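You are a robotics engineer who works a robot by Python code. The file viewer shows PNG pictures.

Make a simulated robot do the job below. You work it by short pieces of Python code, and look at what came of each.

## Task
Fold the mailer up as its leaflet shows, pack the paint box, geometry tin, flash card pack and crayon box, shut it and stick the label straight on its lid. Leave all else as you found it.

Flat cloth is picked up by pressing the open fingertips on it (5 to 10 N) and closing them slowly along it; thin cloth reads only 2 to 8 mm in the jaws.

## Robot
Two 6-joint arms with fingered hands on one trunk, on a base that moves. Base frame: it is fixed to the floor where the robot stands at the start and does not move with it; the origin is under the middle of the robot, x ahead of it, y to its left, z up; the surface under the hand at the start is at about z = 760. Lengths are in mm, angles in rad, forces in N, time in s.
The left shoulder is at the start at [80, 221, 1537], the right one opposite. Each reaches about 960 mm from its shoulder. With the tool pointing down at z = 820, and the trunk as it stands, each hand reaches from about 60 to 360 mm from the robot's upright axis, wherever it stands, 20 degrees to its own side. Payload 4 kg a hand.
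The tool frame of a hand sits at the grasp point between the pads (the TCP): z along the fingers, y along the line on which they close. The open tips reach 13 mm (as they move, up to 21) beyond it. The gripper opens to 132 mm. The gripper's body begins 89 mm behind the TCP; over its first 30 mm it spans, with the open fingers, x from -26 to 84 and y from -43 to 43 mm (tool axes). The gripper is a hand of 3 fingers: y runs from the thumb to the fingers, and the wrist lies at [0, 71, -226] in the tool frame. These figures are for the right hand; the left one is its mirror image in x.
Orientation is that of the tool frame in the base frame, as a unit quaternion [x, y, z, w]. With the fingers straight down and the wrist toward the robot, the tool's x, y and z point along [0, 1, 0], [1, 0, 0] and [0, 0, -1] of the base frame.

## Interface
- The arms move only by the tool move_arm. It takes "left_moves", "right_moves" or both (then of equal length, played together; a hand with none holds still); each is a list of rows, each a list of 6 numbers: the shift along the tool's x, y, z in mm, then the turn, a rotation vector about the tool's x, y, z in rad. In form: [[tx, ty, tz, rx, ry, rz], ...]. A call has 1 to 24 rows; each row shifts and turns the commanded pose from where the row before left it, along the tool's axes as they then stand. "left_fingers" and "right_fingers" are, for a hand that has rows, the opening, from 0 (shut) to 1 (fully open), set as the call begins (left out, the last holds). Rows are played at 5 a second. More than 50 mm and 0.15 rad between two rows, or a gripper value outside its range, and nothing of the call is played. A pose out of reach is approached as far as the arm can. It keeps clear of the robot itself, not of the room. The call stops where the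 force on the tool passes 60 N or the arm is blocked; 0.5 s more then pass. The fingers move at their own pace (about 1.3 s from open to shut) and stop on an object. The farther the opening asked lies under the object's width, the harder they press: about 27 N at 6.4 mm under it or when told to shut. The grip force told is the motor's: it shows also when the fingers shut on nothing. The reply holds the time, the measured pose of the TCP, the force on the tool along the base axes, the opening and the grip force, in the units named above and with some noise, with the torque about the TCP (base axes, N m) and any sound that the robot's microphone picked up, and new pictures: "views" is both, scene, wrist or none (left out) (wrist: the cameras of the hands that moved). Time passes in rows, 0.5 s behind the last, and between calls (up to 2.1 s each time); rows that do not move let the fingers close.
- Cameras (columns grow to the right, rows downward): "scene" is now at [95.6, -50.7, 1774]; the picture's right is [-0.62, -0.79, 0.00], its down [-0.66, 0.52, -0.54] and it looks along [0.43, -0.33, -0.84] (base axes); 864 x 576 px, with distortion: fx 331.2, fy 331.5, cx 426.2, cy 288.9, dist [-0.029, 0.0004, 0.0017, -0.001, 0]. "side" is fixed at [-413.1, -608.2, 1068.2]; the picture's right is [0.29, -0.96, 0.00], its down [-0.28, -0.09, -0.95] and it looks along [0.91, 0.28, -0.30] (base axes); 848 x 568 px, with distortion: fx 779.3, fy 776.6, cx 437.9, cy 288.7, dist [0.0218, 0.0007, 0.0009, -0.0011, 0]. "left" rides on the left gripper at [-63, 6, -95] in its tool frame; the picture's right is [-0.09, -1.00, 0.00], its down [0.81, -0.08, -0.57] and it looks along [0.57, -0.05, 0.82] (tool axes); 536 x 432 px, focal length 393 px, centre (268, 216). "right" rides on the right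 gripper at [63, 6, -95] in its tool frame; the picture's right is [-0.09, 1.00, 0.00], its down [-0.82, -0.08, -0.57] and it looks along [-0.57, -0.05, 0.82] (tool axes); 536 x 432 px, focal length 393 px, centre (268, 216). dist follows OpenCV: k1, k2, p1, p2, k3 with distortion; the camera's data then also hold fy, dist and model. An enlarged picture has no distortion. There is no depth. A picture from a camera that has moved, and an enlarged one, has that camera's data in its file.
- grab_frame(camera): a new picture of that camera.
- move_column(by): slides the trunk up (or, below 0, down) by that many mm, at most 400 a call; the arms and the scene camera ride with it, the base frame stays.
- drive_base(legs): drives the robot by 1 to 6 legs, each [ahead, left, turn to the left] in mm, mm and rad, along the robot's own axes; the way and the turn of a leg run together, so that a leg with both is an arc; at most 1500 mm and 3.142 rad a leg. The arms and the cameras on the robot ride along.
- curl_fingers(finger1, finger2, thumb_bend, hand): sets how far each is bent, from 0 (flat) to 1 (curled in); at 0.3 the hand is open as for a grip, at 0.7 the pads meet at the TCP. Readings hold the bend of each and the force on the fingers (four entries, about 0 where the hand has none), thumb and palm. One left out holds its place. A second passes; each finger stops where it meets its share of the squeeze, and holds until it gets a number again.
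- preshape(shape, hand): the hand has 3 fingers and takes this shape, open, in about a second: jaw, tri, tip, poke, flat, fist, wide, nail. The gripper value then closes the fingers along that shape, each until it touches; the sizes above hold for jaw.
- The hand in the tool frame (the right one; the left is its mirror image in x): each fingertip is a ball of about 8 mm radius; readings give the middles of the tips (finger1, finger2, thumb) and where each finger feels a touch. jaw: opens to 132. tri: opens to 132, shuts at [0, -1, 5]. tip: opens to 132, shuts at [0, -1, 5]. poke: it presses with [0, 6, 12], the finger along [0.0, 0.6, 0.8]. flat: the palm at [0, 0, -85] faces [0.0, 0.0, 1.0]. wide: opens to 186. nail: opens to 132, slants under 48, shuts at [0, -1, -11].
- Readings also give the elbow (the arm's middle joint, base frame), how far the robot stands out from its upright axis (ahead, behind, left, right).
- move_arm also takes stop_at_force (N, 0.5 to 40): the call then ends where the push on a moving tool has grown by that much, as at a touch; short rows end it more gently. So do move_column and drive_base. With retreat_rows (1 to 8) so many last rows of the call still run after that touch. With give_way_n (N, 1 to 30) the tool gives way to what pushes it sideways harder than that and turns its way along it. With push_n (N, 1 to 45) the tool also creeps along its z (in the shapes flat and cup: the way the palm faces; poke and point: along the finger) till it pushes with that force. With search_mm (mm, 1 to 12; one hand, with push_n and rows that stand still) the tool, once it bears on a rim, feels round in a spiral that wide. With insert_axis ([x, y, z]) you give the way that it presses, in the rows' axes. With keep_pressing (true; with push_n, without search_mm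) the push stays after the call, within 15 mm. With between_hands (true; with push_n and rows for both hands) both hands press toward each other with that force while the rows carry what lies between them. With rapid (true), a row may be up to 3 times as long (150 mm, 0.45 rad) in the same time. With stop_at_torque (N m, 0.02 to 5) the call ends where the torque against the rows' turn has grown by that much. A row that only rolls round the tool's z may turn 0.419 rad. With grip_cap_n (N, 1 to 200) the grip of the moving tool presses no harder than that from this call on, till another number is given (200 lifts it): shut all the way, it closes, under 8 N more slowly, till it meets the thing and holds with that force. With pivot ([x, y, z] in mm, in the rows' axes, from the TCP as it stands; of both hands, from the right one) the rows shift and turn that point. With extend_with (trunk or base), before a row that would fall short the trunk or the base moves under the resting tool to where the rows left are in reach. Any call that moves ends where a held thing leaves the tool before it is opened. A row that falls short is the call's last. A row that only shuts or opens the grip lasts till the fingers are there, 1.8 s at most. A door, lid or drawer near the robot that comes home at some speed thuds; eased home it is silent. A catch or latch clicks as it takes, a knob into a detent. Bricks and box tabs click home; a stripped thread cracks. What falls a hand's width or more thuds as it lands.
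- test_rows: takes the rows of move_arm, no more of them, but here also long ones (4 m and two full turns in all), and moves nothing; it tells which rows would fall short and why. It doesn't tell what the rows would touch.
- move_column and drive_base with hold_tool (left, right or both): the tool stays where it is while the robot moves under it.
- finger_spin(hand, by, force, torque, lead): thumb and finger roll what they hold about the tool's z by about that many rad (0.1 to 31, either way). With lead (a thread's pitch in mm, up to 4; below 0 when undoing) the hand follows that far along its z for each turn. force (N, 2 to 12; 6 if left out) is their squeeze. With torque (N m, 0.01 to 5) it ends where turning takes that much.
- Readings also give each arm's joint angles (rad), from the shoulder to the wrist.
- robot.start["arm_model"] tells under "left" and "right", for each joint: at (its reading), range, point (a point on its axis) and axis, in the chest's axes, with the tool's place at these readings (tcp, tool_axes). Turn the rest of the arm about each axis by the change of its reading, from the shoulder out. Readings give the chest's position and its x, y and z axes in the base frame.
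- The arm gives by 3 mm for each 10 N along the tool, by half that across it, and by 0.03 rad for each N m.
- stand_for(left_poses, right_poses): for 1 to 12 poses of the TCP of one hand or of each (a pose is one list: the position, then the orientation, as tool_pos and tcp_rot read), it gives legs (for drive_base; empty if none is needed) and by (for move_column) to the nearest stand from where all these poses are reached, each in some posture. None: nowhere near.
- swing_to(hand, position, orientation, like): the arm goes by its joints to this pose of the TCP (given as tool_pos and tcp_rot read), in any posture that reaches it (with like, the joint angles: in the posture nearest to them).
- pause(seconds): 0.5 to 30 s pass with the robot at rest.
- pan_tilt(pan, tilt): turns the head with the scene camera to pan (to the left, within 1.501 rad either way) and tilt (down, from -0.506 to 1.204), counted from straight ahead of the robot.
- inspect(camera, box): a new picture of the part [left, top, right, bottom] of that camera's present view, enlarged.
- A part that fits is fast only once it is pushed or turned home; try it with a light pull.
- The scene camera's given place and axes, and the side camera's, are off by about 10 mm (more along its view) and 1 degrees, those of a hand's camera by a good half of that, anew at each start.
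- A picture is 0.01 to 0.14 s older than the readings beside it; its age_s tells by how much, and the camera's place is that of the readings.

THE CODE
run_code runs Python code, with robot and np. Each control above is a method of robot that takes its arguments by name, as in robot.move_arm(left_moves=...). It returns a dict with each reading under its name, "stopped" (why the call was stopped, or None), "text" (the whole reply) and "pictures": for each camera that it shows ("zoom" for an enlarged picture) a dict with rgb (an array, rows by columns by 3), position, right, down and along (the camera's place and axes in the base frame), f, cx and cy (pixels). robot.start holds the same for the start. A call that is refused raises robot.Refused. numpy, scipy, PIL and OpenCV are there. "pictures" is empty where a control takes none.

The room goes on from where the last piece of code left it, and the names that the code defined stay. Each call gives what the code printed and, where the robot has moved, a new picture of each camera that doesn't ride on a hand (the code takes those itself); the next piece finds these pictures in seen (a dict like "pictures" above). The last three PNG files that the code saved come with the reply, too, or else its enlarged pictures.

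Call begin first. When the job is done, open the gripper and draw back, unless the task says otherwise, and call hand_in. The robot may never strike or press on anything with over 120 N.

Request:
begin()

```text
The code runs in /workdir/runs/start0.
time_s: 0.0
left_tool_pos: [415.1, -31.9, 864.1]
left_tcp_rot: [0.707, 0.707, 0.001, -0.001]
left_ft_force: [0.5, -0.1, 0.2]
left_torque: [-0.02, 0.0, 0.02]
left_opening: 131.9
left_grip_force: 0.0
left_shape: jaw
left_bend: [0.3, 0.3, 0.3]
left_finger forces: [0.1, 0.0, 0.0, 0.1, 0.1, 0.0]
left_fingertips: [[-12.4, 75.0, 4.8], [11.9, 74.1, 4.7], [0.2, -74.7, 3.9]]
left_joint angles: [-0.559, 0.295, 0.0, 1.1, 0.38, -1.983, 0.606]
left_elbow: [203.6, 144.7, 1189.7]
right_tool_pos: [420.0, -535.4, 903.0]
right_tcp_rot: [0.707, 0.707, -0.001, -0.001]
right_ft_force: [-0.6, 0.5, 0.3]
right_torque: [0.03, -0.01, -0.04]
right_opening: 131.8
right_grip_force: 0.1
right_shape: jaw
right_bend: [0.3, 0.3, 0.3]
right_finger forces: [0.0, 0.0, 0.0, 0.0, 0.0, 0.0]
right_fingertips: [[11.9, 73.1, 5.0], [-11.6, 74.1, 5.3], [0.2, -74.6, 3.3]]
right_joint angles: [0.653, 0.393, 0.0, 1.072, -0.447, -2.009, -0.731]
right_elbow: [221.0, -329.5, 1202.1]
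trunk travel left (down, up): [-789.0, 51.0]
robot x, y, heading: [0.9, -4.3, -0.004]
stands out: [558.0, 290.0, 317.0, 591.0]
chest position: [3.5, -3.6, 1535.7]
chest axes: [[1.0, 0.0, -0.0023], [0.0, 1.0, 0.0014], [0.0023, -0.0014, 1.0]]
head pan, tilt: [-0.665, 0.995]
at 0 s; pictures: scene, side
```

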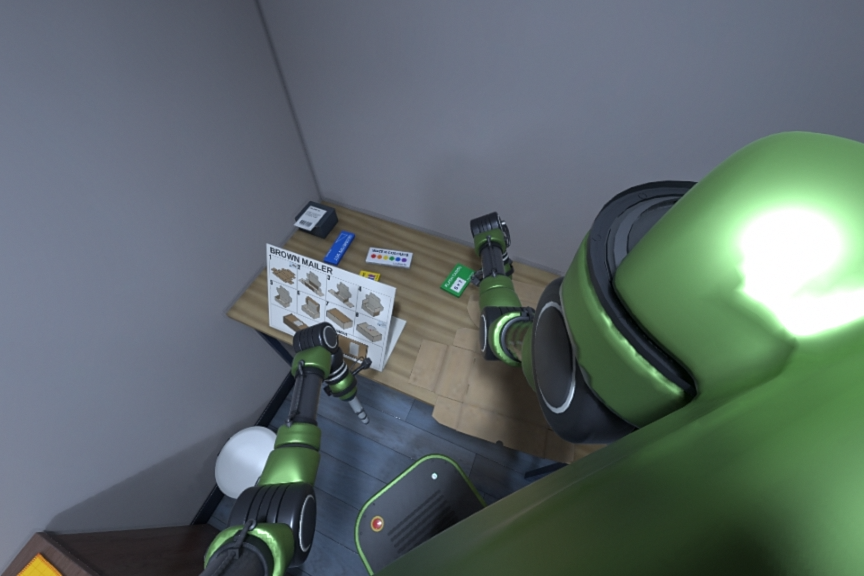

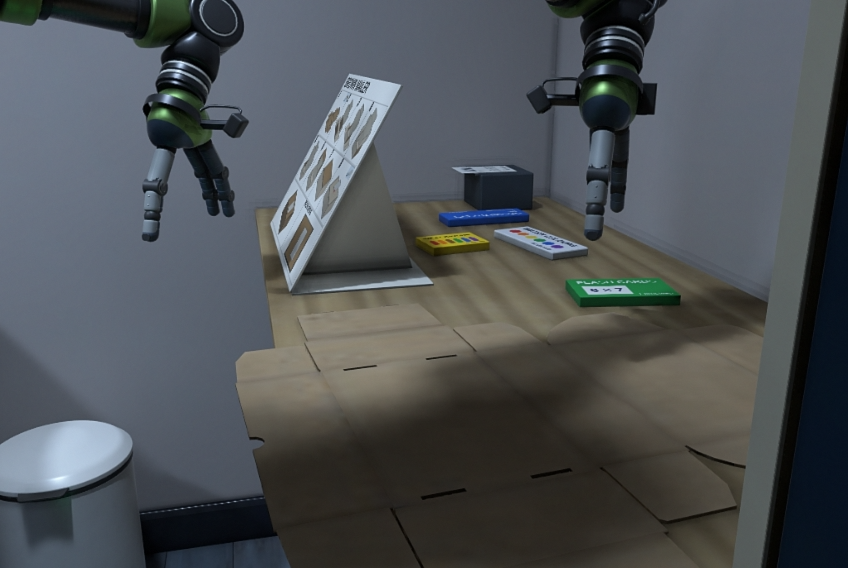

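```python
from PIL import Image
import cv2, json
print(robot.start.keys())
print(json.dumps(robot.start['arm_model'],default=str))
r=robot.inspect(camera='scene',box=[255,235,415,385])
print(r['text'])
print({k:(v if k!='rgb' else v.shape) for k,v in r['pictures']['zoom'].items()})
print({k:(v if k!='rgb' else v.shape) for k,v in robot.start['pictures']['scene'].items()})
```

```text
dict_keys(['stopped', 'text', 'time_s', 'left_tool_pos', 'left_tcp_rot', 'left_ft_force', 'left_torque', 'left_opening', 'left_grip_force', 'left_shape', 'left_bend', 'left_finger forces', 'left_fingertips', 'left_joint angles', 'left_elbow', 'right_tool_pos', 'right_tcp_rot', 'right_ft_force', 'right_torque', 'right_opening', 'right_grip_force', 'right_shape', 'right_bend', 'right_finger forces', 'right_fingertips', 'right_joint angles', 'right_elbow', 'trunk travel left (down, up)', 'robot x, y, heading', 'stands out', 'chest position', 'chest axes', 'head pan, tilt', 'pictures', 'arm_model'])
{"left": {"at": [-0.55798, 0.29426, 0.0, 1.09991, 0.38013, -1.98322, 0.60545], "range": [[-1.8675, 1.8675], [-1.15192, 2.16421], [0.0, 0.0], [0.03491, 2.56563], [-2.86234, 2.86234], [-2.00713, 2.00713], [-3.00197, 3.00197]], "point": [[76.2, 223.2, 103.6], [76.4, 223.0, 0.0], [104.4, 205.6, -107.6], [200.3, 145.7, -347.5], [286.2, 92.1, -403.8], [480.5, -29.1, -444.0], [435.7, -29.2, -497.8]], "axis": [[-0.0023, 0.0014, 1.0], [-0.5294, -0.8483, 0.0], [0.0, 0.0, 0.0], [-0.5294, -0.8483, 0.0], [-0.8356, 0.5214, 0.173], [-0.4372, -0.8218, 0.3654], [0.6398, 0.0014, 0.7685]], "slides": [false, false, false, false, false, false, false], "tcp": [410.7, -29.5, -669.9], "tool_axes": [[-0.0002, 1.0, -0.0016], [1.0, 0.0002, 0.0039], [0.0039, -0.0016, -1.0]]}, "right": {"at": [0.65328, 0.39183, 0.0, 1.07216, -0.44628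, -2.0094, -0.73129], "range": [[-1.8675, 1.8675], [-1.15192, 2.16421], [0.0, 0.0], [0.03491, 2.56563], [-2.86234, 2.86234], [-2.00713, 2.00713], [-3.00197, 3.00197]], "point": [[76.2, -218.5, 104.2], [76.4, -218.6, 0.6], [110.8, -244.9, -103.2], [218.8, -327.5, -331.0], [302.1, -391.2, -380.1], [485.8, -531.8, -404.2], [441.0, -532.0, -458.0]], "axis": [[0.0023, -0.0014, -1.0], [-0.6078, -0.7941, -0.0003], [0.0, 0.0, 0.0], [-0.6078, -0.7941, -0.0003], [0.7898, -0.6045, -0.1038], [-0.5128, -0.7437, 0.429], [-0.6401, -0.0018, -0.7683]], "slides": [false, false, false, false, false, false, false], "tcp": [415.9, -532.3, -630.1], "tool_axes": [[-0.0004, 1.0, -0.002], [1.0, 0.0004, 0.0036], [0.0036, -0.002, -1.0]]}}
3.81 times; it has an f, cx and cy of its own
{'position': array([  95.6,  -50.7, 1774. ]), 'right': array([-6.175e-01, -7.866e-01,  3.000e-04]), 'down': array([-0.6612,  0.5189, -0.5419]), 'along': array([ 0.4261, -0.3348, -0.8405]), 'f': 1262.7, 'cx': 782.1, 'cy': 207.5, 'age_s': 0.042, 'rgb': (576, 864, 3)}
{'position': array([  95.6,  -50.7, 1774. ]), 'right': array([-6.175e-01, -7.866e-01,  3.000e-04]), 'down': array([-0.6612,  0.5189, -0.5419]), 'along': array([ 0.4261, -0.3348, -0.8405]), 'f': 331.2, 'cx': 426.2, 'cy': 288.9, 'fy': 331.5, 'dist': array([-0.029 ,  0.0004,  0.0017, -0.001 ,  0.    ]), 'model': 'radial', 'age_s': 0.042, 'rgb': (576, 864, 3)}
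at 0 s; pictures: 002_zoom.png
```

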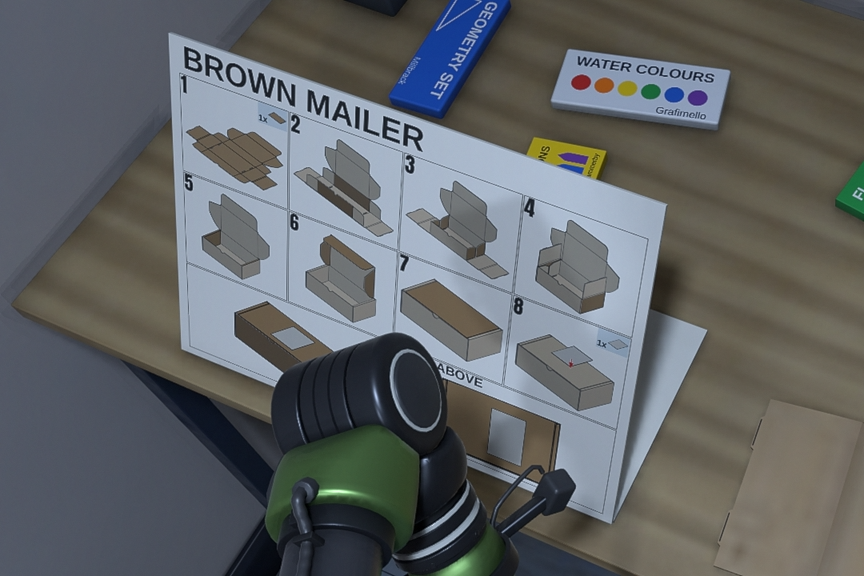

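```python
def save(p,name):
    Image.fromarray(p['rgb'] if isinstance(p,dict) else p).save(name)
def up(rgb,k):
    return cv2.resize(rgb,None,fx=k,fy=k,interpolation=cv2.INTER_CUBIC)
r=robot.inspect(camera='scene',box=[264,252,408,348])
a=r['pictures']['zoom']['rgb']
print(r['text'])
save(up(a[0:330,0:440],3),'a.png')
save(up(a[60:420,380:830],3),'b.png')
save(up(a[200:576,0:500],3),'c.png')
```

```text
5.95 times; it has an f, cx and cy of its own
at 0 s; pictures: a.png, b.png, c.png
```

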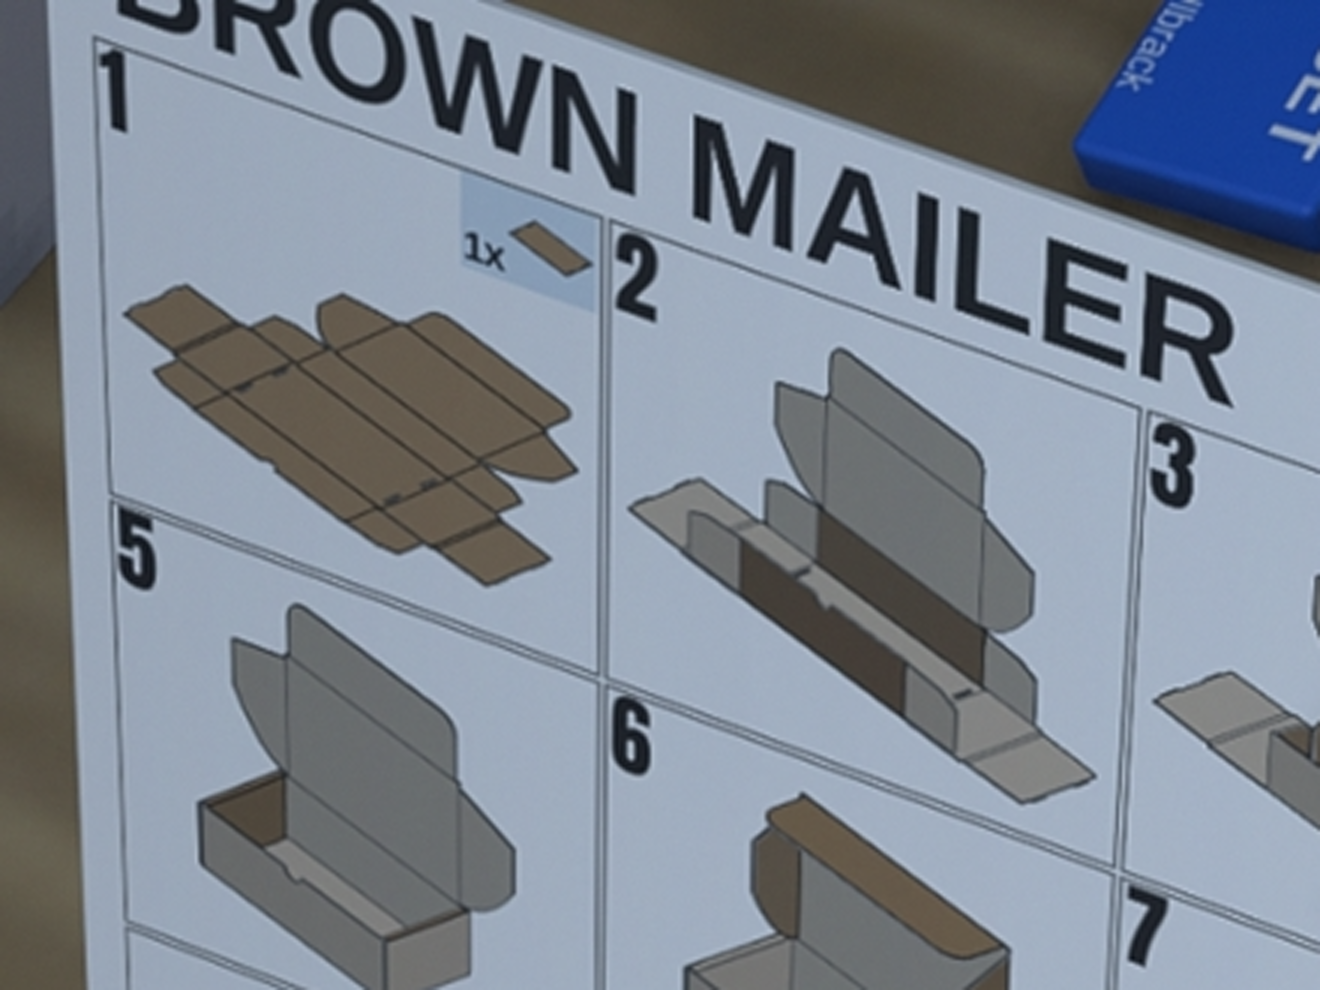

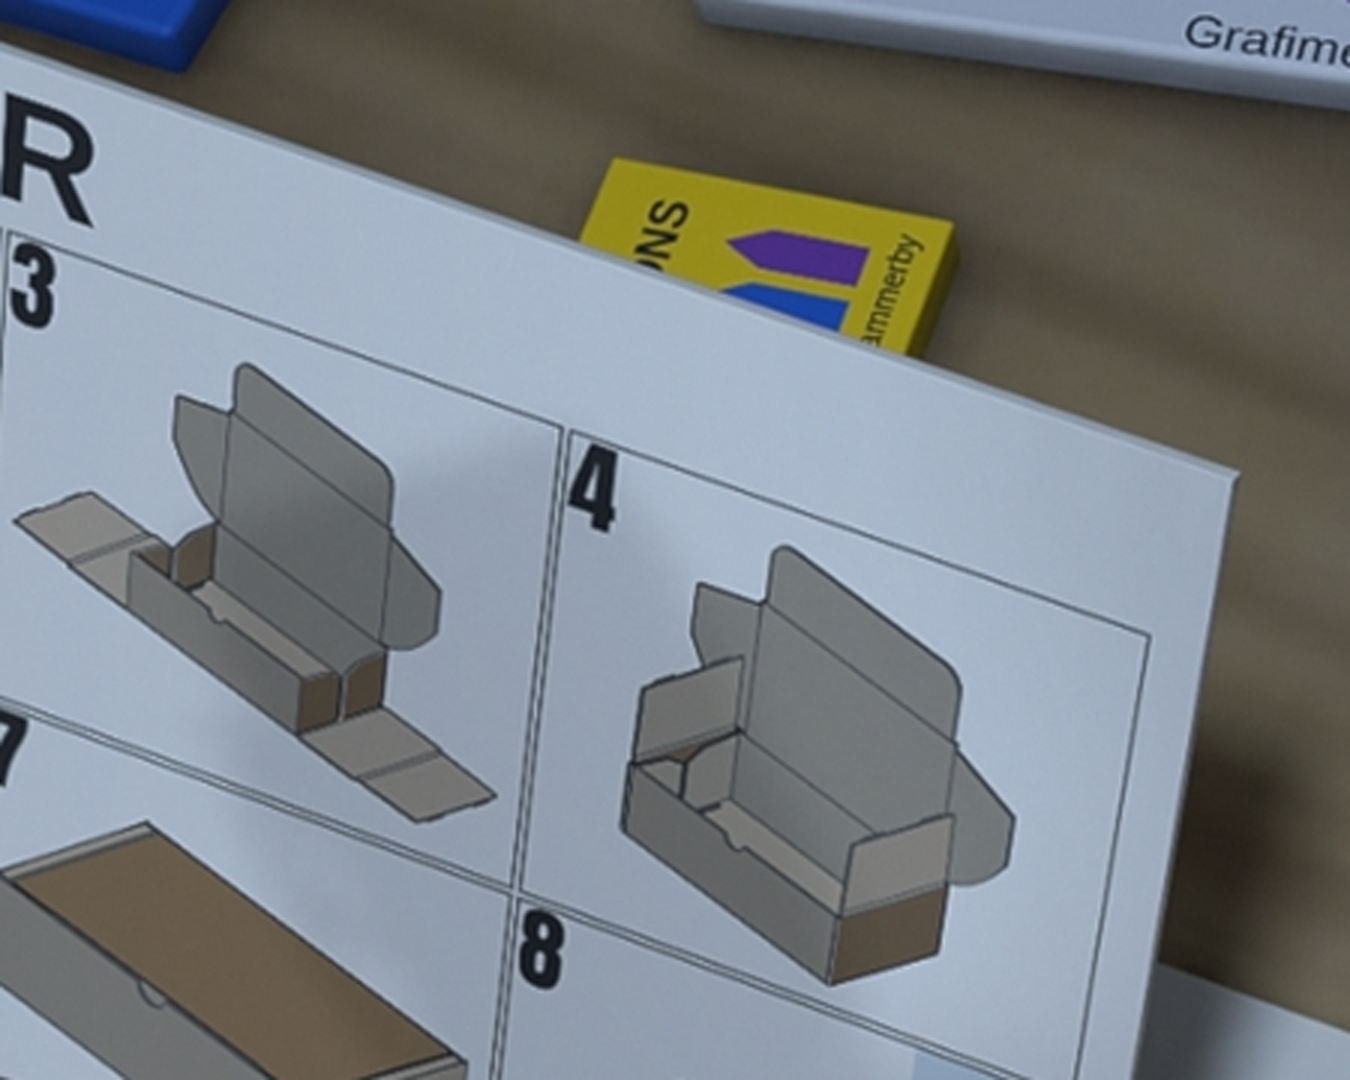

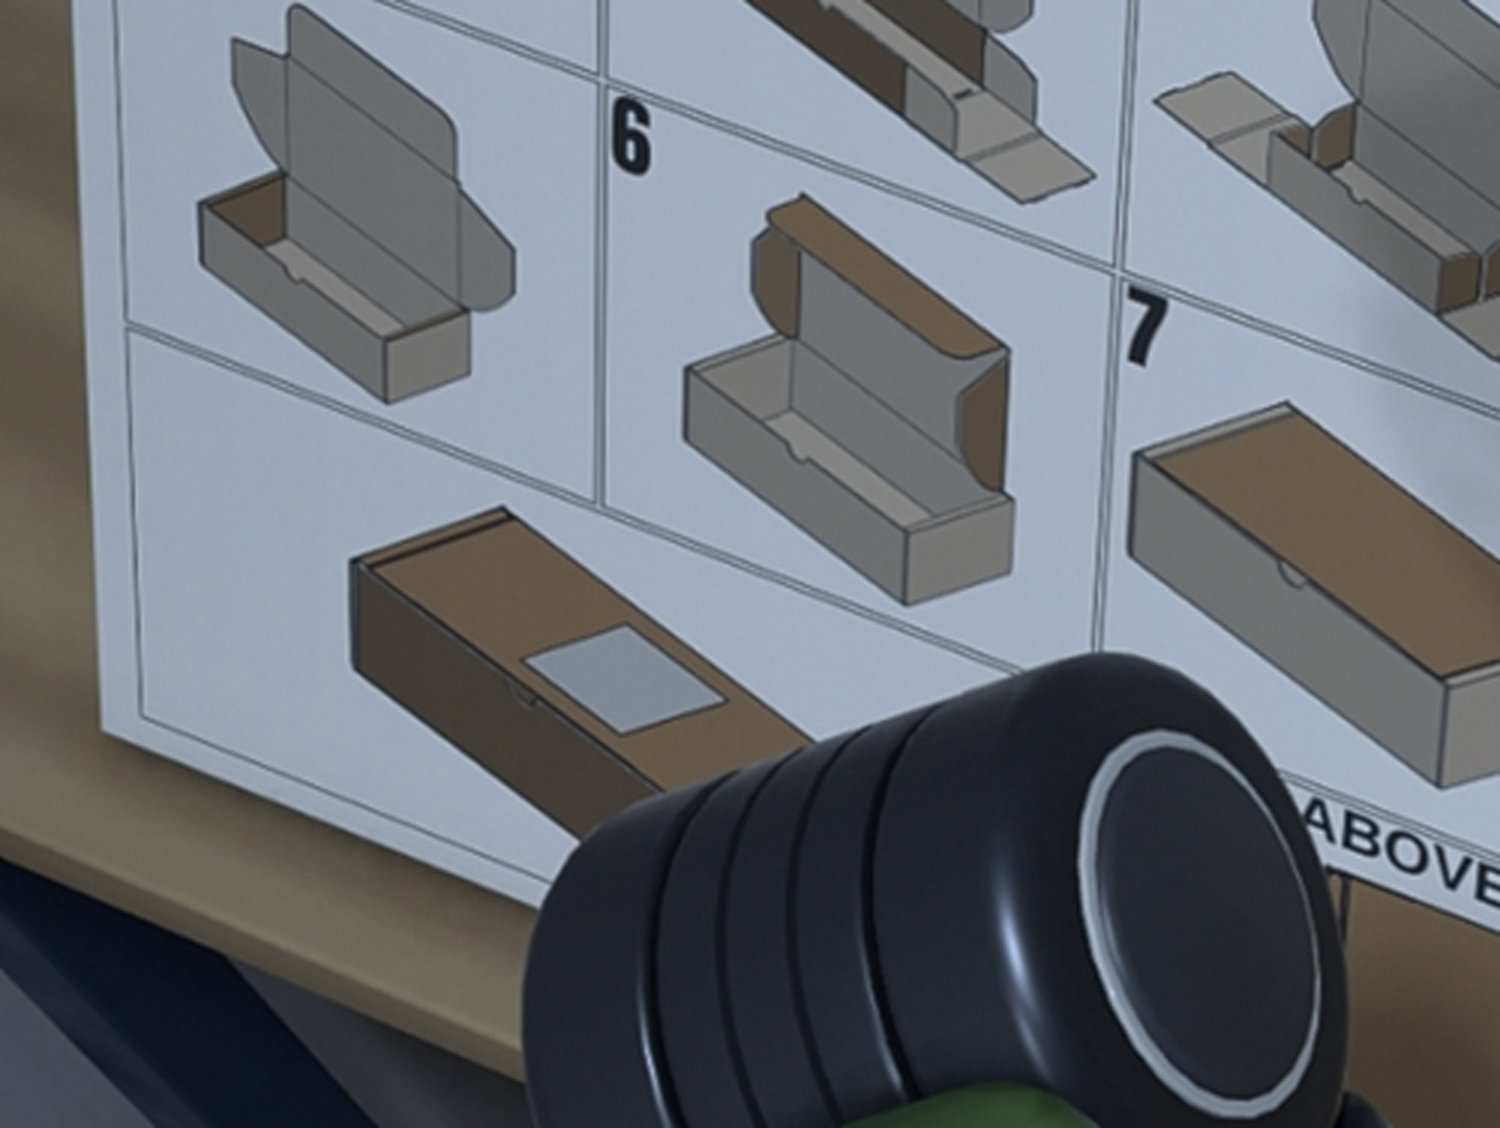

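```python
r=robot.inspect(camera='scene',box=[290,300,434,396])
a=r['pictures']['zoom']['rgb']
save(a,'a.png')
r=robot.pan_tilt(pan=-1.5,tilt=0.9)
print(r['text'])
save(r['pictures']['scene'],'b.png')
r=robot.pan_tilt(pan=0.6,tilt=0.8)
save(r['pictures']['scene'],'c.png')
```

```text
time_s: 1.6
left_tool_pos: [415.3, -32.2, 864.4]
left_tcp_rot: [0.707, 0.707, 0.001, -0.001]
left_ft_force: [0.3, -0.4, -0.4]
left_torque: [-0.01, 0.03, -0.04]
left_opening: 131.9
left_grip_force: 0.1
left_shape: jaw
left_bend: [0.3, 0.3, 0.3]
left_finger forces: [0.1, 0.1, 0.0, 0.1, 0.1, 0.0]
left_fingertips: [[-12.4, 75.0, 4.8], [11.9, 74.1, 4.7], [0.2, -74.7, 3.9]]
left_joint angles: [-0.559, 0.297, 0.0, 1.098, 0.38, -1.984, 0.606]
left_elbow: [203.9, 145.0, 1191.1]
right_tool_pos: [420.2, -535.7, 902.7]
right_tcp_rot: [0.707, 0.707, 0.0, -0.002]
right_ft_force: [0.0, -0.1, -0.7]
right_torque: [-0.01, 0.01, 0.0]
right_opening: 131.8
right_grip_force: 0.1
right_shape: jaw
right_bend: [0.3, 0.3, 0.3]
right_finger forces: [0.1, 0.0, 0.1, 0.0, 0.0, 0.0]
right_fingertips: [[11.9, 73.1, 5.0], [-11.6, 74.1, 5.3], [0.2, -74.6, 3.3]]
right_joint angles: [0.653, 0.394, 0.0, 1.066, -0.447, -2.009, -0.731]
right_elbow: [223.5, -329.4, 1204.5]
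trunk travel left (down, up): [-789.0, 51.0]
robot x, y, heading: [0.9, -4.3, -0.004]
stands out: [559.0, 290.0, 317.0, 591.0]
chest position: [3.5, -3.6, 1535.7]
chest axes: [[1.0, 0.0, -0.0023], [0.0, 1.0, 0.0014], [0.0023, -0.0014, 1.0]]
head pan, tilt: [-1.497, 0.902]
at 4 s; pictures: scene, side, a.png, b.png, c.png
```

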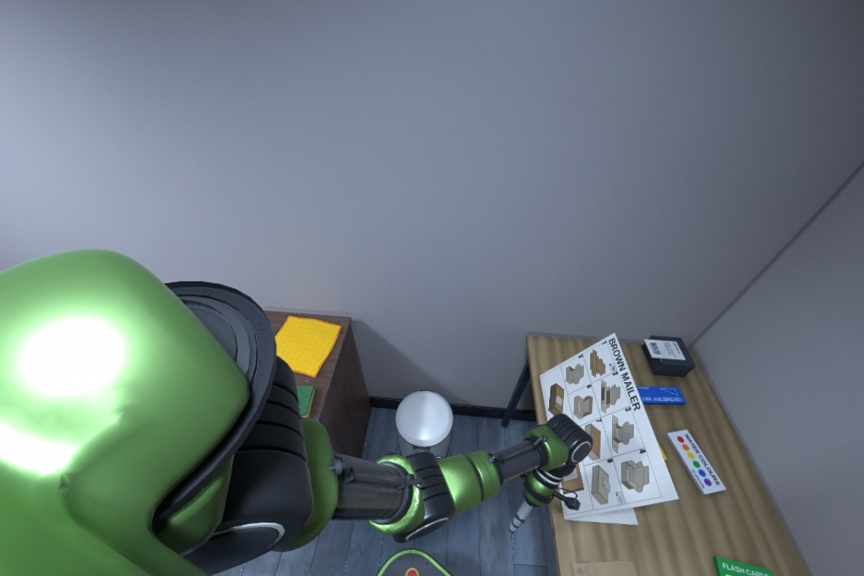

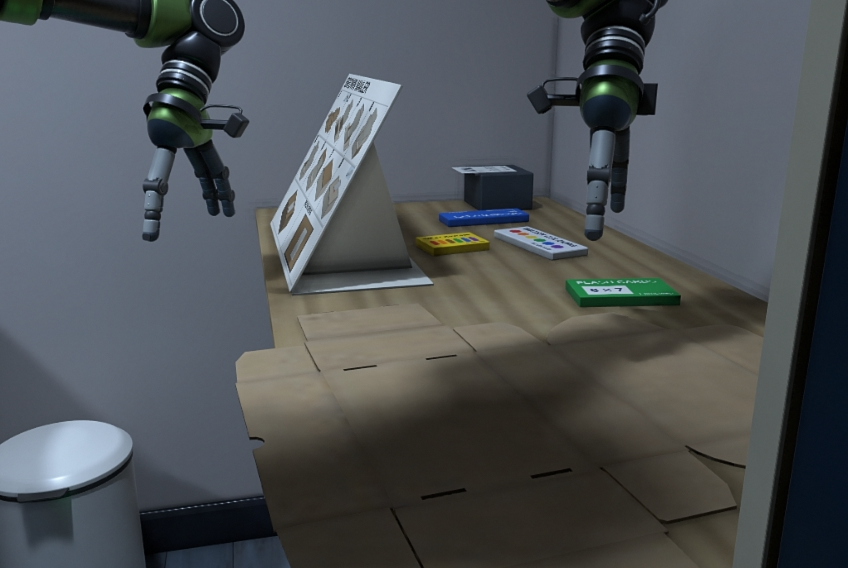

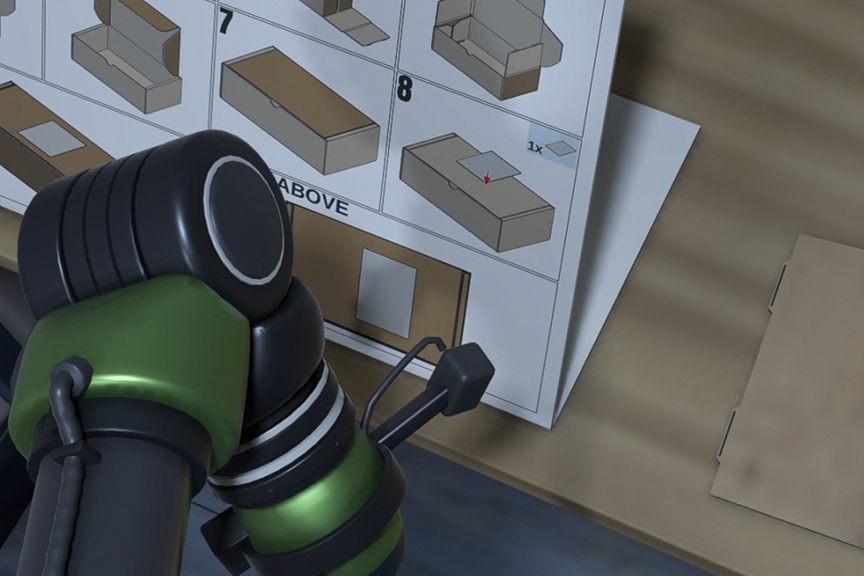

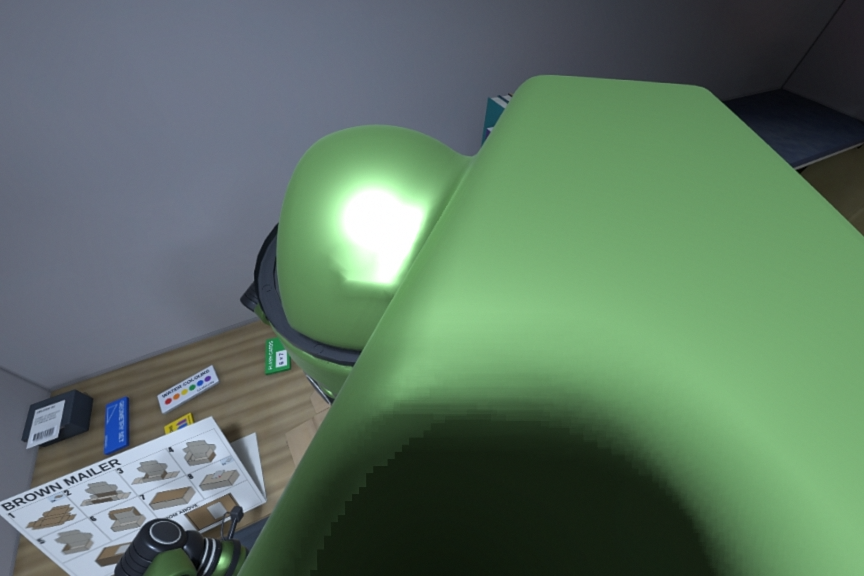

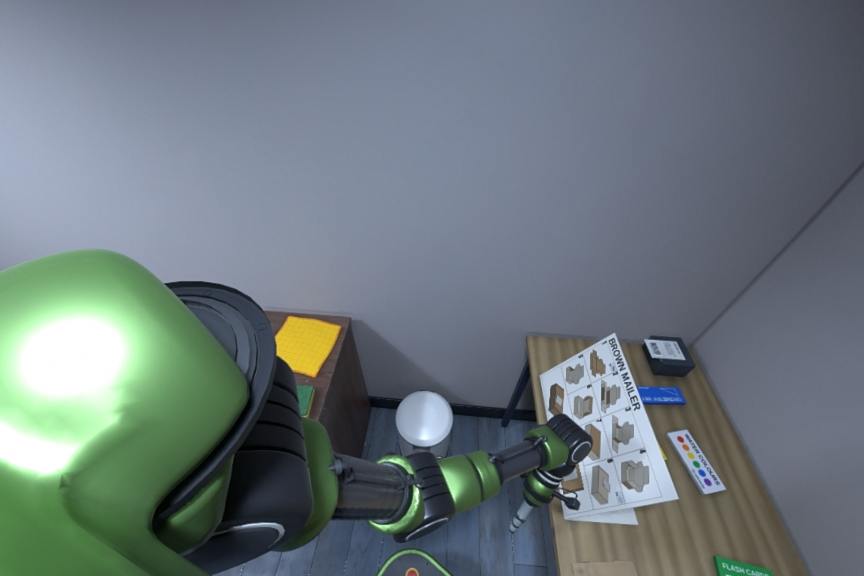

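```python
from scipy.spatial.transform import Rotation as Rot
def camK(p):
    K=np.array([[p['f'],0,p['cx']],[0,p.get('fy',p['f']),p['cy']],[0,0,1.]])
    d=np.array(p.get('dist',np.zeros(5)),float)
    R=np.array([p['right'],p['down'],p['along']],float)
    return K,d,R,np.array(p['position'],float)
def ray(p,u,v):
    K,d,R,c=camK(p)
    n=cv2.undistortPoints(np.array([[[u,v]]],float),K,d)[0,0]
    w=R.T@np.array([n[0],n[1],1.]); return c,w/np.linalg.norm(w)
def hit(p,u,v,z=760):
    c,w=ray(p,u,v); return c+w*(z-c[2])/w[2]
def proj(p,X):
    K,d,R,c=camK(p)
    X=np.atleast_2d(np.array(X,float))
    Y=(X-c)@R.T
    x=Y[:,0]/Y[:,2]; y=Y[:,1]/Y[:,2]; r2=x*x+y*y
    f=1+d[0]*r2+d[1]*r2*r2+d[4]*r2**3
    xd=x*f+2*d[2]*x*y+d[3]*(r2+2*x*x); yd=y*f+d[2]*(r2+2*y*y)+2*d[3]*x*y
    o=np.stack([K[0,0]*xd+K[0,2],K[1,1]*yd+K[1,2]],1)
    o[(Y[:,2]<=0)|(r2>6)]=-1e4
    return o
p=robot.start['pictures']['scene']
for n,uv in dict(tabNL=(226,315),tabFL=(320,200),edge=(432,404),edge2=(380,380),wall=(470,246),leafL=(269,326),leafR=(382,372),bl1=(422,339),bl2=(410,379),bl3=(433,418),notch=(499,443)).items():
    print(n,hit(p,*uv).round())
p=robot.start['pictures']['side']
for n,uv in dict(tabNL=(256,208),tabFL=(552,198),edge=(275,345),edge2=(290,567),leafR=(291,293),bl1=(420,304),bl2=(298,317),bl3=(236,362),notch=(258,442),s1=(344,369),s2=(456,356),s3=(422,498),s4=(571,470)).items():
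    print(n,hit(p,*uv).round())
```

```text
tabNL [957. 163. 760.]
tabFL [1269. -374.  760.]
edge [ 278. -216.  760.]
edge2 [ 434. -135.  760.]
wall [ 662. -717.  760.]
leafL [823.  60. 760.]
leafR [ 451. -154.  760.]
bl1 [ 463. -322.  760.]
bl2 [ 379. -210.  760.]
bl3 [ 245. -194.  760.]
notch [  77. -298.  760.]
tabNL [947. 180. 760.]
tabFL [1226. -367.  760.]
edge [ 287. -214.  760.]
edge2 [ -47. -402.  760.]
leafR [ 460. -145.  760.]
bl1 [ 465. -320.  760.]
bl2 [ 377. -196.  760.]
bl3 [ 233. -198.  760.]
notch [  89. -304.  760.]
s1 [ 248. -311.  760.]
s2 [ 313. -409.  760.]
s3 [  49. -457.  760.]
s4 [ 119. -553.  760.]
at 4 s; pictures: none, as the robot has not moved
```

```python
AM=robot.start['arm_model']
S={'r':robot.start}
def upd(r):
    if 'left_tool_pos' in r: S['r']=r
    return r
upd(r)
def rv(axis,a):
    axis=np.array(axis,float); n=np.linalg.norm(axis); axis=axis/n
    K=np.array([[0,-axis[2],axis[1]],[axis[2],0,-axis[0]],[-axis[1],axis[0],0]])
    return np.eye(3)+np.sin(a)*K+(1-np.cos(a))*K@K
JI=[0,1,3,4,5,6]
def fk_chest(h,q,full=False):
    m=AM[h]; R=np.eye(3); t=np.zeros(3); pts=[]; axs=[]
    for i in JI:
        pt=np.array(m['point'][i]); Ri=rv(m['axis'][i],q[i]-m['at'][i])
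        pts.append(R@pt+t); axs.append(R@np.array(m['axis'][i]))
        t=t+R@(pt-Ri@pt); R=R@Ri
    P=R@np.array(m['tcp'])+t; A=R@np.array(m['tool_axes']).T
    if full: return P,A,np.array(pts),np.array(axs)
    return P,A
def chest():
    r=S['r']; return np.array(r['chest position']),np.array(r['chest axes']).T
for h in ('left','right'):
    P,A=fk_chest(h,S['r'][h+'_joint angles']); c,C=chest()
    print(c+C@P, S['r'][h+'_tool_pos'], (C@A).round(3))
    P,A,pts,axs=fk_chest(h,[0]*7,True); print(P.round(),A.round(2),pts.round(),axs.round(2),sep='\n')
for h in ('left','right'):
    p=robot.grab_frame(camera=h)['pictures'][h]; save(p,h+'.png')
    print({k:(v if k!='rgb' else v.shape) for k,v in p.items()})
```

```text
[413.30810465 -32.78471231 865.47774969] [415.3, -32.2, 864.4] [[-0.     1.     0.002]
 [ 1.     0.     0.001]
 [ 0.001  0.002 -1.   ]]
[ 170.  222. -935.]
[[ 0.    0.76  0.64]
 [ 1.    0.   -0.  ]
 [-0.    0.64 -0.76]]
[[  76.  223.  104.]
 [  76.  223.    0.]
 [ 115.  222. -375.]
 [  78.  222. -484.]
 [  78.  222. -717.]
 [  78.  222. -787.]]
[[-0.  0.  1.]
 [ 0. -1.  0.]
 [ 0. -1.  0.]
 [-0.  0.  1.]
 [-0. -1.  0.]
 [-0.  0.  1.]]
[ 417.31476937 -535.08845569  903.17999705] [420.2, -535.8, 902.8] [[ 0.     1.    -0.002]
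 [ 1.    -0.     0.001]
 [ 0.001 -0.002 -1.   ]]
[ 170. -220. -934.]
[[ 0.    0.76  0.64]
 [ 1.    0.   -0.  ]
 [-0.    0.64 -0.76]]
[[  76. -218.  104.]
 [  76. -219.    1.]
 [ 115. -219. -374.]
 [  78. -219. -484.]
 [  78. -220. -716.]
 [  78. -220. -786.]]
[[ 0. -0. -1.]
 [-0. -1.  0.]
 [-0. -1.  0.]
 [ 0. -0. -1.]
 [-0. -1.  0.]
 [ 0. -0. -1.]]
{'position': array([420.5, -96.3, 960. ]), 'right': array([-0.9957, -0.0928,  0.0011]), 'down': array([-0.0752,  0.8129,  0.5775]), 'along': array([-0.0545,  0.575 , -0.8164]), 'f': 393.4, 'cx': 268.0, 'cy': 216.0, 'age_s': 0.031, 'rgb': (432, 536, 3)}
{'position': array([ 427.3, -471.8,  998.7]), 'right': array([ 9.958e-01, -9.130e-02, -1.000e-04]), 'down': array([-0.0747, -0.8154,  0.5741]), 'along': array([-0.0525, -0.5716, -0.8188]), 'f': 393.4, 'cx': 268.0, 'cy': 216.0, 'age_s': 0.014, 'rgb': (432, 536, 3)}
at 4 s; pictures: left.png, right.png
```

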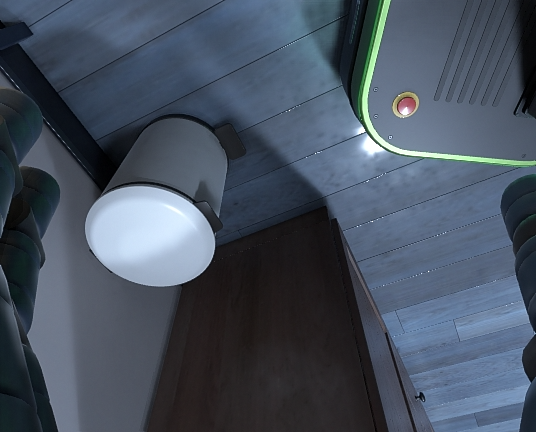

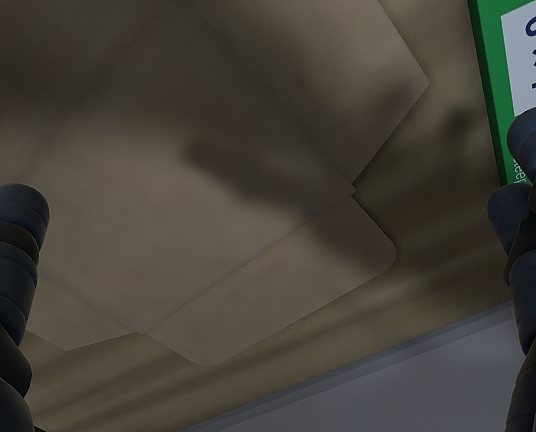

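```python
def base():
    return np.array(S['r']['robot x, y, heading'],float)
def pose(h):
    r=S['r']; return np.array(r[h+'_tool_pos'],float),Rot.from_quat(r[h+'_tcp_rot']).as_matrix()
LIM=np.array(AM['left']['range'])
def ik_chest(h,P,A,q0,it=60):
    q=np.array(q0,float)
    for k in range(it):
        p,a,pts,axs=fk_chest(h,q,True)
        e=np.r_[(P-p)/300,Rot.from_matrix(A@a.T).as_rotvec()]
        if np.linalg.norm(e)<3e-4: break
        J=np.vstack([np.cross(axs,p-pts).T/300,axs.T])
        dq=J.T@np.linalg.solve(J@J.T+1e-4*np.eye(6),e)
        m=np.abs(dq).max()
        if m>0.4: dq*=0.4/m
        q[JI]+=dq
    return q,np.linalg.norm(e)
def margin(q):
    return min(min(q[i]-LIM[i,0],LIM[i,1]-q[i]) for i in JI)
def ik_all(h,Pc,Ac):
    # analytic-ish seeds; Pc,Ac in chest frame
    sols=[]
    for q5 in (-2,0,2):
      for q6 in (-1.2,1.2):
        q,e=ik_chest(h,Pc,Ac,[0,0.4,0,1.1,q5,q6,0],80)
        if e<2e-3:
            q=(q+np.pi)%(2*np.pi)-np.pi
            if not any(np.abs(q-s).max()<0.02 for s in sols): sols.append(q)
    return sorted(sols,key=lambda s:-margin(s))
def mkR(z,y):
    z=np.array(z,float); z/=np.linalg.norm(z); y=np.array(y,float); y=y-z*(y@z); y/=np.linalg.norm(y)
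    return np.stack([np.cross(y,z),y,z],1)
c,C=chest()
for h,s in (('left',1),('right',-1)):
  for name,A in (('yfwd',mkR([0,0,-1],[1,0,0])),('yout',mkR([0,0,-1],[0,s,0])),('yin',mkR([0,0,-1],[0,-s,0])),('yback',mkR([0,0,-1],[-1,0,0])),('ybackout',mkR([0,0,-1],[-1,s,0]))):
    for P in ([380,s*330,1080],[500,s*150,900]):
        so=ik_all(h,C.T@(np.array(P)-c),C.T@A)
        print(h,name,P,[(q.round(2).tolist(),round(margin(q),2)) for q in so if margin(q)>-0.3])
```

```text
left yfwd [380, 330, 1080] []
left yfwd [500, 150, 900] [([-0.14, 0.33, 0.0, 1.15, 0.11, -2.17, 0.17], np.float64(-0.17)), ([-0.14, 0.33, 0.0, 1.15, -3.03, 2.17, -2.97], np.float64(-0.17))]
left yout [380, 330, 1080] []
left yout [500, 150, 900] [([0.0, 0.11, 0.0, 1.45, 0.7, -1.56, 1.56], np.float64(0.44)), ([0.0, 0.11, 0.0, 1.45, -2.44, 1.56, -1.58], np.float64(0.42))]
left yin [380, 330, 1080] [([0.13, -0.12, 0.0, 2.24, -0.74, -1.91, -2.03], np.float64(0.1)), ([0.13, -0.12, 0.0, 2.25, 2.4, 1.91, 1.11], np.float64(0.1))]
left yin [500, 150, 900] [([-0.32, 0.17, 0.0, 1.37, -0.67, -1.75, -1.3], np.float64(0.25)), ([-0.32, 0.17, 0.0, 1.37, 2.47, 1.75, 1.84], np.float64(0.25))]
left yback [380, 330, 1080] [([0.45, -0.26, 0.0, 2.36, 0.28, -1.46, 2.76], np.float64(0.2)), ([0.45, -0.26, 0.0, 2.36, -2.86, 1.46, -0.38], np.float64(0.01))]
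left yback [500, 150, 900] [([-0.2, -0.06, 0.0, 1.65, -0.16, -0.9, -2.89], np.float64(0.11)), ([-0.2, -0.06, 0.0, 1.65, 2.98, 0.9, 0.25], np.float64(-0.12))]
left ybackout [380, 330, 1080] [([0.57, -0.14, 0.0, 2.26, 0.71, -1.86, 2.09], np.float64(0.15)), ([0.57, -0.14, 0.0, 2.26, -2.43, 1.86, -1.05], np.float64(0.15))]
left ybackout [500, 150, 900] [([-0.05, -0.03, 0.0, 1.61, 0.51, -1.08, 2.28], np.float64(0.72)), ([-0.05, -0.03, 0.0, 1.61, -2.63, 1.08, -0.86], np.float64(0.23))]
right yfwd [380, -330, 1080] []
right yfwd [500, -150, 900] [([-0.15, 0.33, 0.0, 1.15, 0.11, -2.17, 0.18], np.float64(-0.16)), ([-0.15, 0.33, 0.0, 1.15, -3.03, 2.17, -2.97], np.float64(-0.17))]
right yout [380, -330, 1080] []
right yout [500, -150, 900] [([-0.0, 0.11, 0.0, 1.45, 0.7, -1.56, 1.57], np.float64(0.45)), ([-0.0, 0.11, 0.0, 1.45, -2.44, 1.56, -1.58], np.float64(0.42))]
right yin [380, -330, 1080] [([0.12, -0.12, 0.0, 2.25, -0.74, -1.91, -2.03], np.float64(0.1)), ([0.12, -0.12, 0.0, 2.25, 2.4, 1.91, 1.11], np.float64(0.1))]
right yin [500, -150, 900] [([-0.33, 0.18, 0.0, 1.37, -0.67, -1.76, -1.3], np.float64(0.25)), ([-0.33, 0.18, 0.0, 1.37, 2.47, 1.76, 1.84], np.float64(0.25))]
right yback [380, -330, 1080] [([0.44, -0.26, 0.0, 2.37, 0.28, -1.46, 2.76], np.float64(0.2)), ([0.44, -0.26, 0.0, 2.37, -2.86, 1.46, -0.38], np.float64(-0.0))]
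right yback [500, -150, 900] [([-0.2, -0.06, 0.0, 1.65, -0.17, -0.9, -2.88], np.float64(0.12)), ([-0.2, -0.06, 0.0, 1.65, 2.98, 0.9, 0.26], np.float64(-0.11))]
right ybackout [380, -330, 1080] [([0.56, -0.14, 0.0, 2.26, 0.71, -1.85, 2.09], np.float64(0.15)), ([0.56, -0.14, 0.0, 2.26, -2.43, 1.85, -1.05], np.float64(0.15))]
right ybackout [500, -150, 900] [([-0.06, -0.03, 0.0, 1.61, 0.51, -1.08, 2.29], np.float64(0.71)), ([-0.06, -0.03, 0.0, 1.61, -2.64, 1.08, -0.85], np.float64(0.23))]
at 4 s; pictures: none, as the robot has not moved
```

```python
from scipy.spatial.transform import Slerp
def interp(P0,A0,P1,A1,n):
    rvv=Rot.from_matrix(A0.T@A1).as_rotvec()
    return [(P0+(P1-P0)*k/n, A0@Rot.from_rotvec(rvv*k/n).as_matrix()) for k in range(1,n+1)]
def nsteps(P0,A0,P1,A1,ds,da):
    return max(1,int(np.ceil(np.linalg.norm(P1-P0)/ds)),int(np.ceil(np.linalg.norm(Rot.from_matrix(A0.T@A1).as_rotvec())/da)))
def torows(P0,A0,ps):
    rows=[]
    for P,A in ps:
        rows.append([float(x) for x in np.r_[A0.T@(P-P0),Rot.from_matrix(A0.T@A).as_rotvec()]]); P0,A0=P,A
    return rows
def check_path(h,ps,q=None,dz=0):
    c,C=chest(); c=c+np.array([0,0,dz]); q=np.array(S['r'][h+'_joint angles']) if q is None else q; out=[]
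    for P,A in ps:
        q,e=ik_chest(h,C.T@(P-c),C.T@A,q); out.append((q.copy(),e))
    return out
for h,s in (('left',1),('right',-1)):
    P0,A0=pose(h); P1=np.array([330,s*300,960.]); A1=mkR([0,0,-1],[-0.3,s,0])
    ps=interp(P0,A0,P1,A1,16)
    print(h,[(round(margin(q),2),round(e,3)) for q,e in check_path(h,ps)],check_path(h,ps)[-1][0].round(2))
    print(robot.test_rows(**{h+'_moves':torows(P0,A0,ps)})['text'])
```

```text
left [(np.float64(0.01), np.float64(0.0)), (np.float64(0.0), np.float64(0.0)), (np.float64(0.0), np.float64(0.0)), (np.float64(0.01), np.float64(0.0)), (np.float64(0.02), np.float64(0.0)), (np.float64(0.03), np.float64(0.0)), (np.float64(0.04), np.float64(0.0)), (np.float64(0.05), np.float64(0.0)), (np.float64(0.06), np.float64(0.0)), (np.float64(0.08), np.float64(0.0)), (np.float64(0.09), np.float64(0.0)), (np.float64(0.09), np.float64(0.0)), (np.float64(0.1), np.float64(0.0)), (np.float64(0.11), np.float64(0.0)), (np.float64(0.12), np.float64(0.0)), (np.float64(0.13), np.float64(0.0))] [ 0.57 -0.29  0.    2.03  0.71 -1.88  1.46]
every row is in reach
left fingertips at the last pose, as now bent (base frame): [[319.0, 376.0, 955.0], [296.0, 369.0, 955.0], [350.0, 230.0, 956.0]]
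right [(np.float64(-0.07), np.float64(0.0)), (np.float64(-0.14), np.float64(0.0)), (np.float64(-0.19), np.float64(0.0)), (np.float64(-0.24), np.float64(0.0)), (np.float64(-0.28), np.float64(0.0)), (np.float64(-0.3), np.float64(0.0)), (np.float64(-0.31), np.float64(0.0)), (np.float64(-0.31), np.float64(0.0)), (np.float64(-0.29), np.float64(0.0)), (np.float64(-0.26), np.float64(0.0)), (np.float64(-0.22), np.float64(0.0)), (np.float64(-0.17), np.float64(0.0)), (np.float64(-0.11), np.float64(0.0)), (np.float64(-0.04), np.float64(0.0)), (np.float64(0.04), np.float64(0.0)), (np.float64(0.13), np.float64(0.0))] [ 0.56 -0.29  0.    2.03  0.71 -1.87  1.47]
right hand would fall short: row 1, 2, 3, 4, 5, 6, 7, 8, 9, 10, 11, 12, 13, 14, 15, 16 (row 1: joint 5 at its end (1 is at the shoulder); short by 15.0 mm and 0.105 rad; another posture of the arm reaches the last pose; with extend_with the robot looks for a place from which the rows are in reach)
right fingertips at the last pose, as now bent (base frame): [[319.0, -372.0, 956.0], [296.0, -366.0, 955.0], [350.0, -226.0, 956.0]]
at 4 s; pictures: scene, side
```

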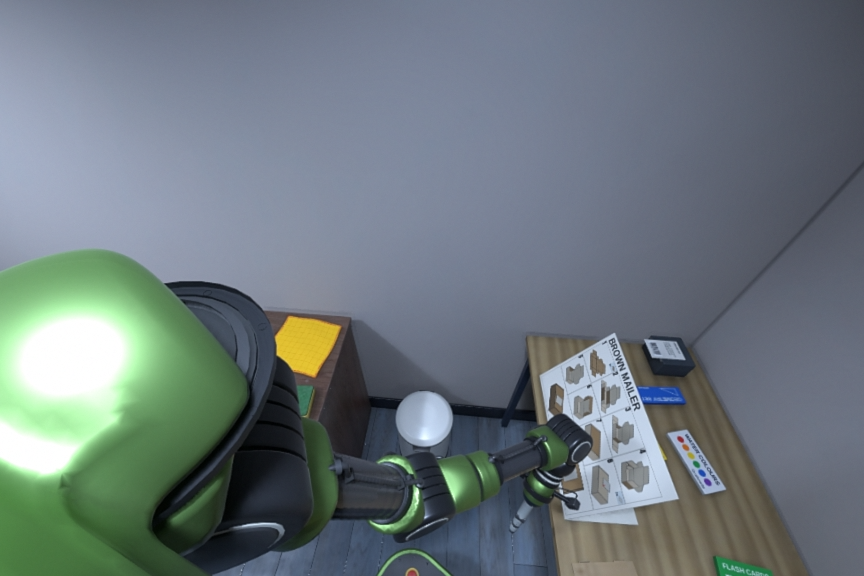

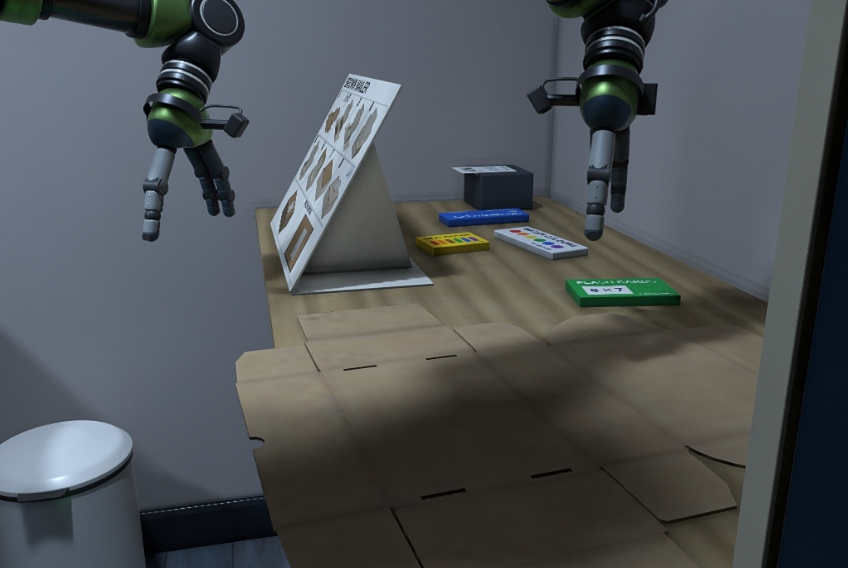

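```python
def fk(h,q):
    c,C=chest(); P,A=fk_chest(h,q); u,_,vt=np.linalg.svd(C@A); return c+C@P,u@vt
def jpath(h,q1,n,q0=None):
    q0=np.array(S['r'][h+'_joint angles']) if q0 is None else q0
    return [fk(h,q0+(np.array(q1)-q0)*k/n) for k in range(1,n+1)]
q1=[0.57,-0.29,0,2.03,0.71,-1.85,1.46]
P0,A0=pose('left'); psl=interp(P0,A0,np.array([330,300,960.]),mkR([0,0,-1],[-0.3,1,0]),22)
rl=torows(P0,A0,psl)
P0,A0=pose('right'); psr=jpath('right',q1,22)
print([p.round().tolist() for p,a in psr])
rr=torows(P0,A0,psr)
print(np.abs(np.array(rr)).max(0))
print(robot.test_rows(left_moves=rl,right_moves=rr)['text'])
```

```text
[[421.0, -530.0, 899.0], [425.0, -525.0, 896.0], [427.0, -519.0, 894.0], [429.0, -513.0, 892.0], [429.0, -507.0, 892.0], [429.0, -501.0, 891.0], [428.0, -493.0, 892.0], [426.0, -486.0, 893.0], [423.0, -477.0, 895.0], [419.0, -469.0, 897.0], [415.0, -459.0, 899.0], [410.0, -449.0, 902.0], [404.0, -438.0, 905.0], [398.0, -426.0, 909.0], [392.0, -413.0, 913.0], [385.0, -400.0, 918.0], [377.0, -385.0, 923.0], [370.0, -370.0, 929.0], [362.0, -355.0, 935.0], [354.0, -338.0, 943.0], [345.0, -321.0, 951.0], [337.0, -303.0, 960.0]]
[11.85082981 14.7376757  10.65137909  0.04702146  0.03405469  0.09116985]
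every row is in reach
left fingertips at the last pose, as now bent (base frame): [[318.0, 376.0, 954.0], [295.0, 369.0, 954.0], [350.0, 230.0, 956.0]]
right fingertips at the last pose, as now bent (base frame): [[325.0, -376.0, 956.0], [302.0, -369.0, 956.0], [358.0, -230.0, 957.0]]
at 4 s; pictures: scene, side
```

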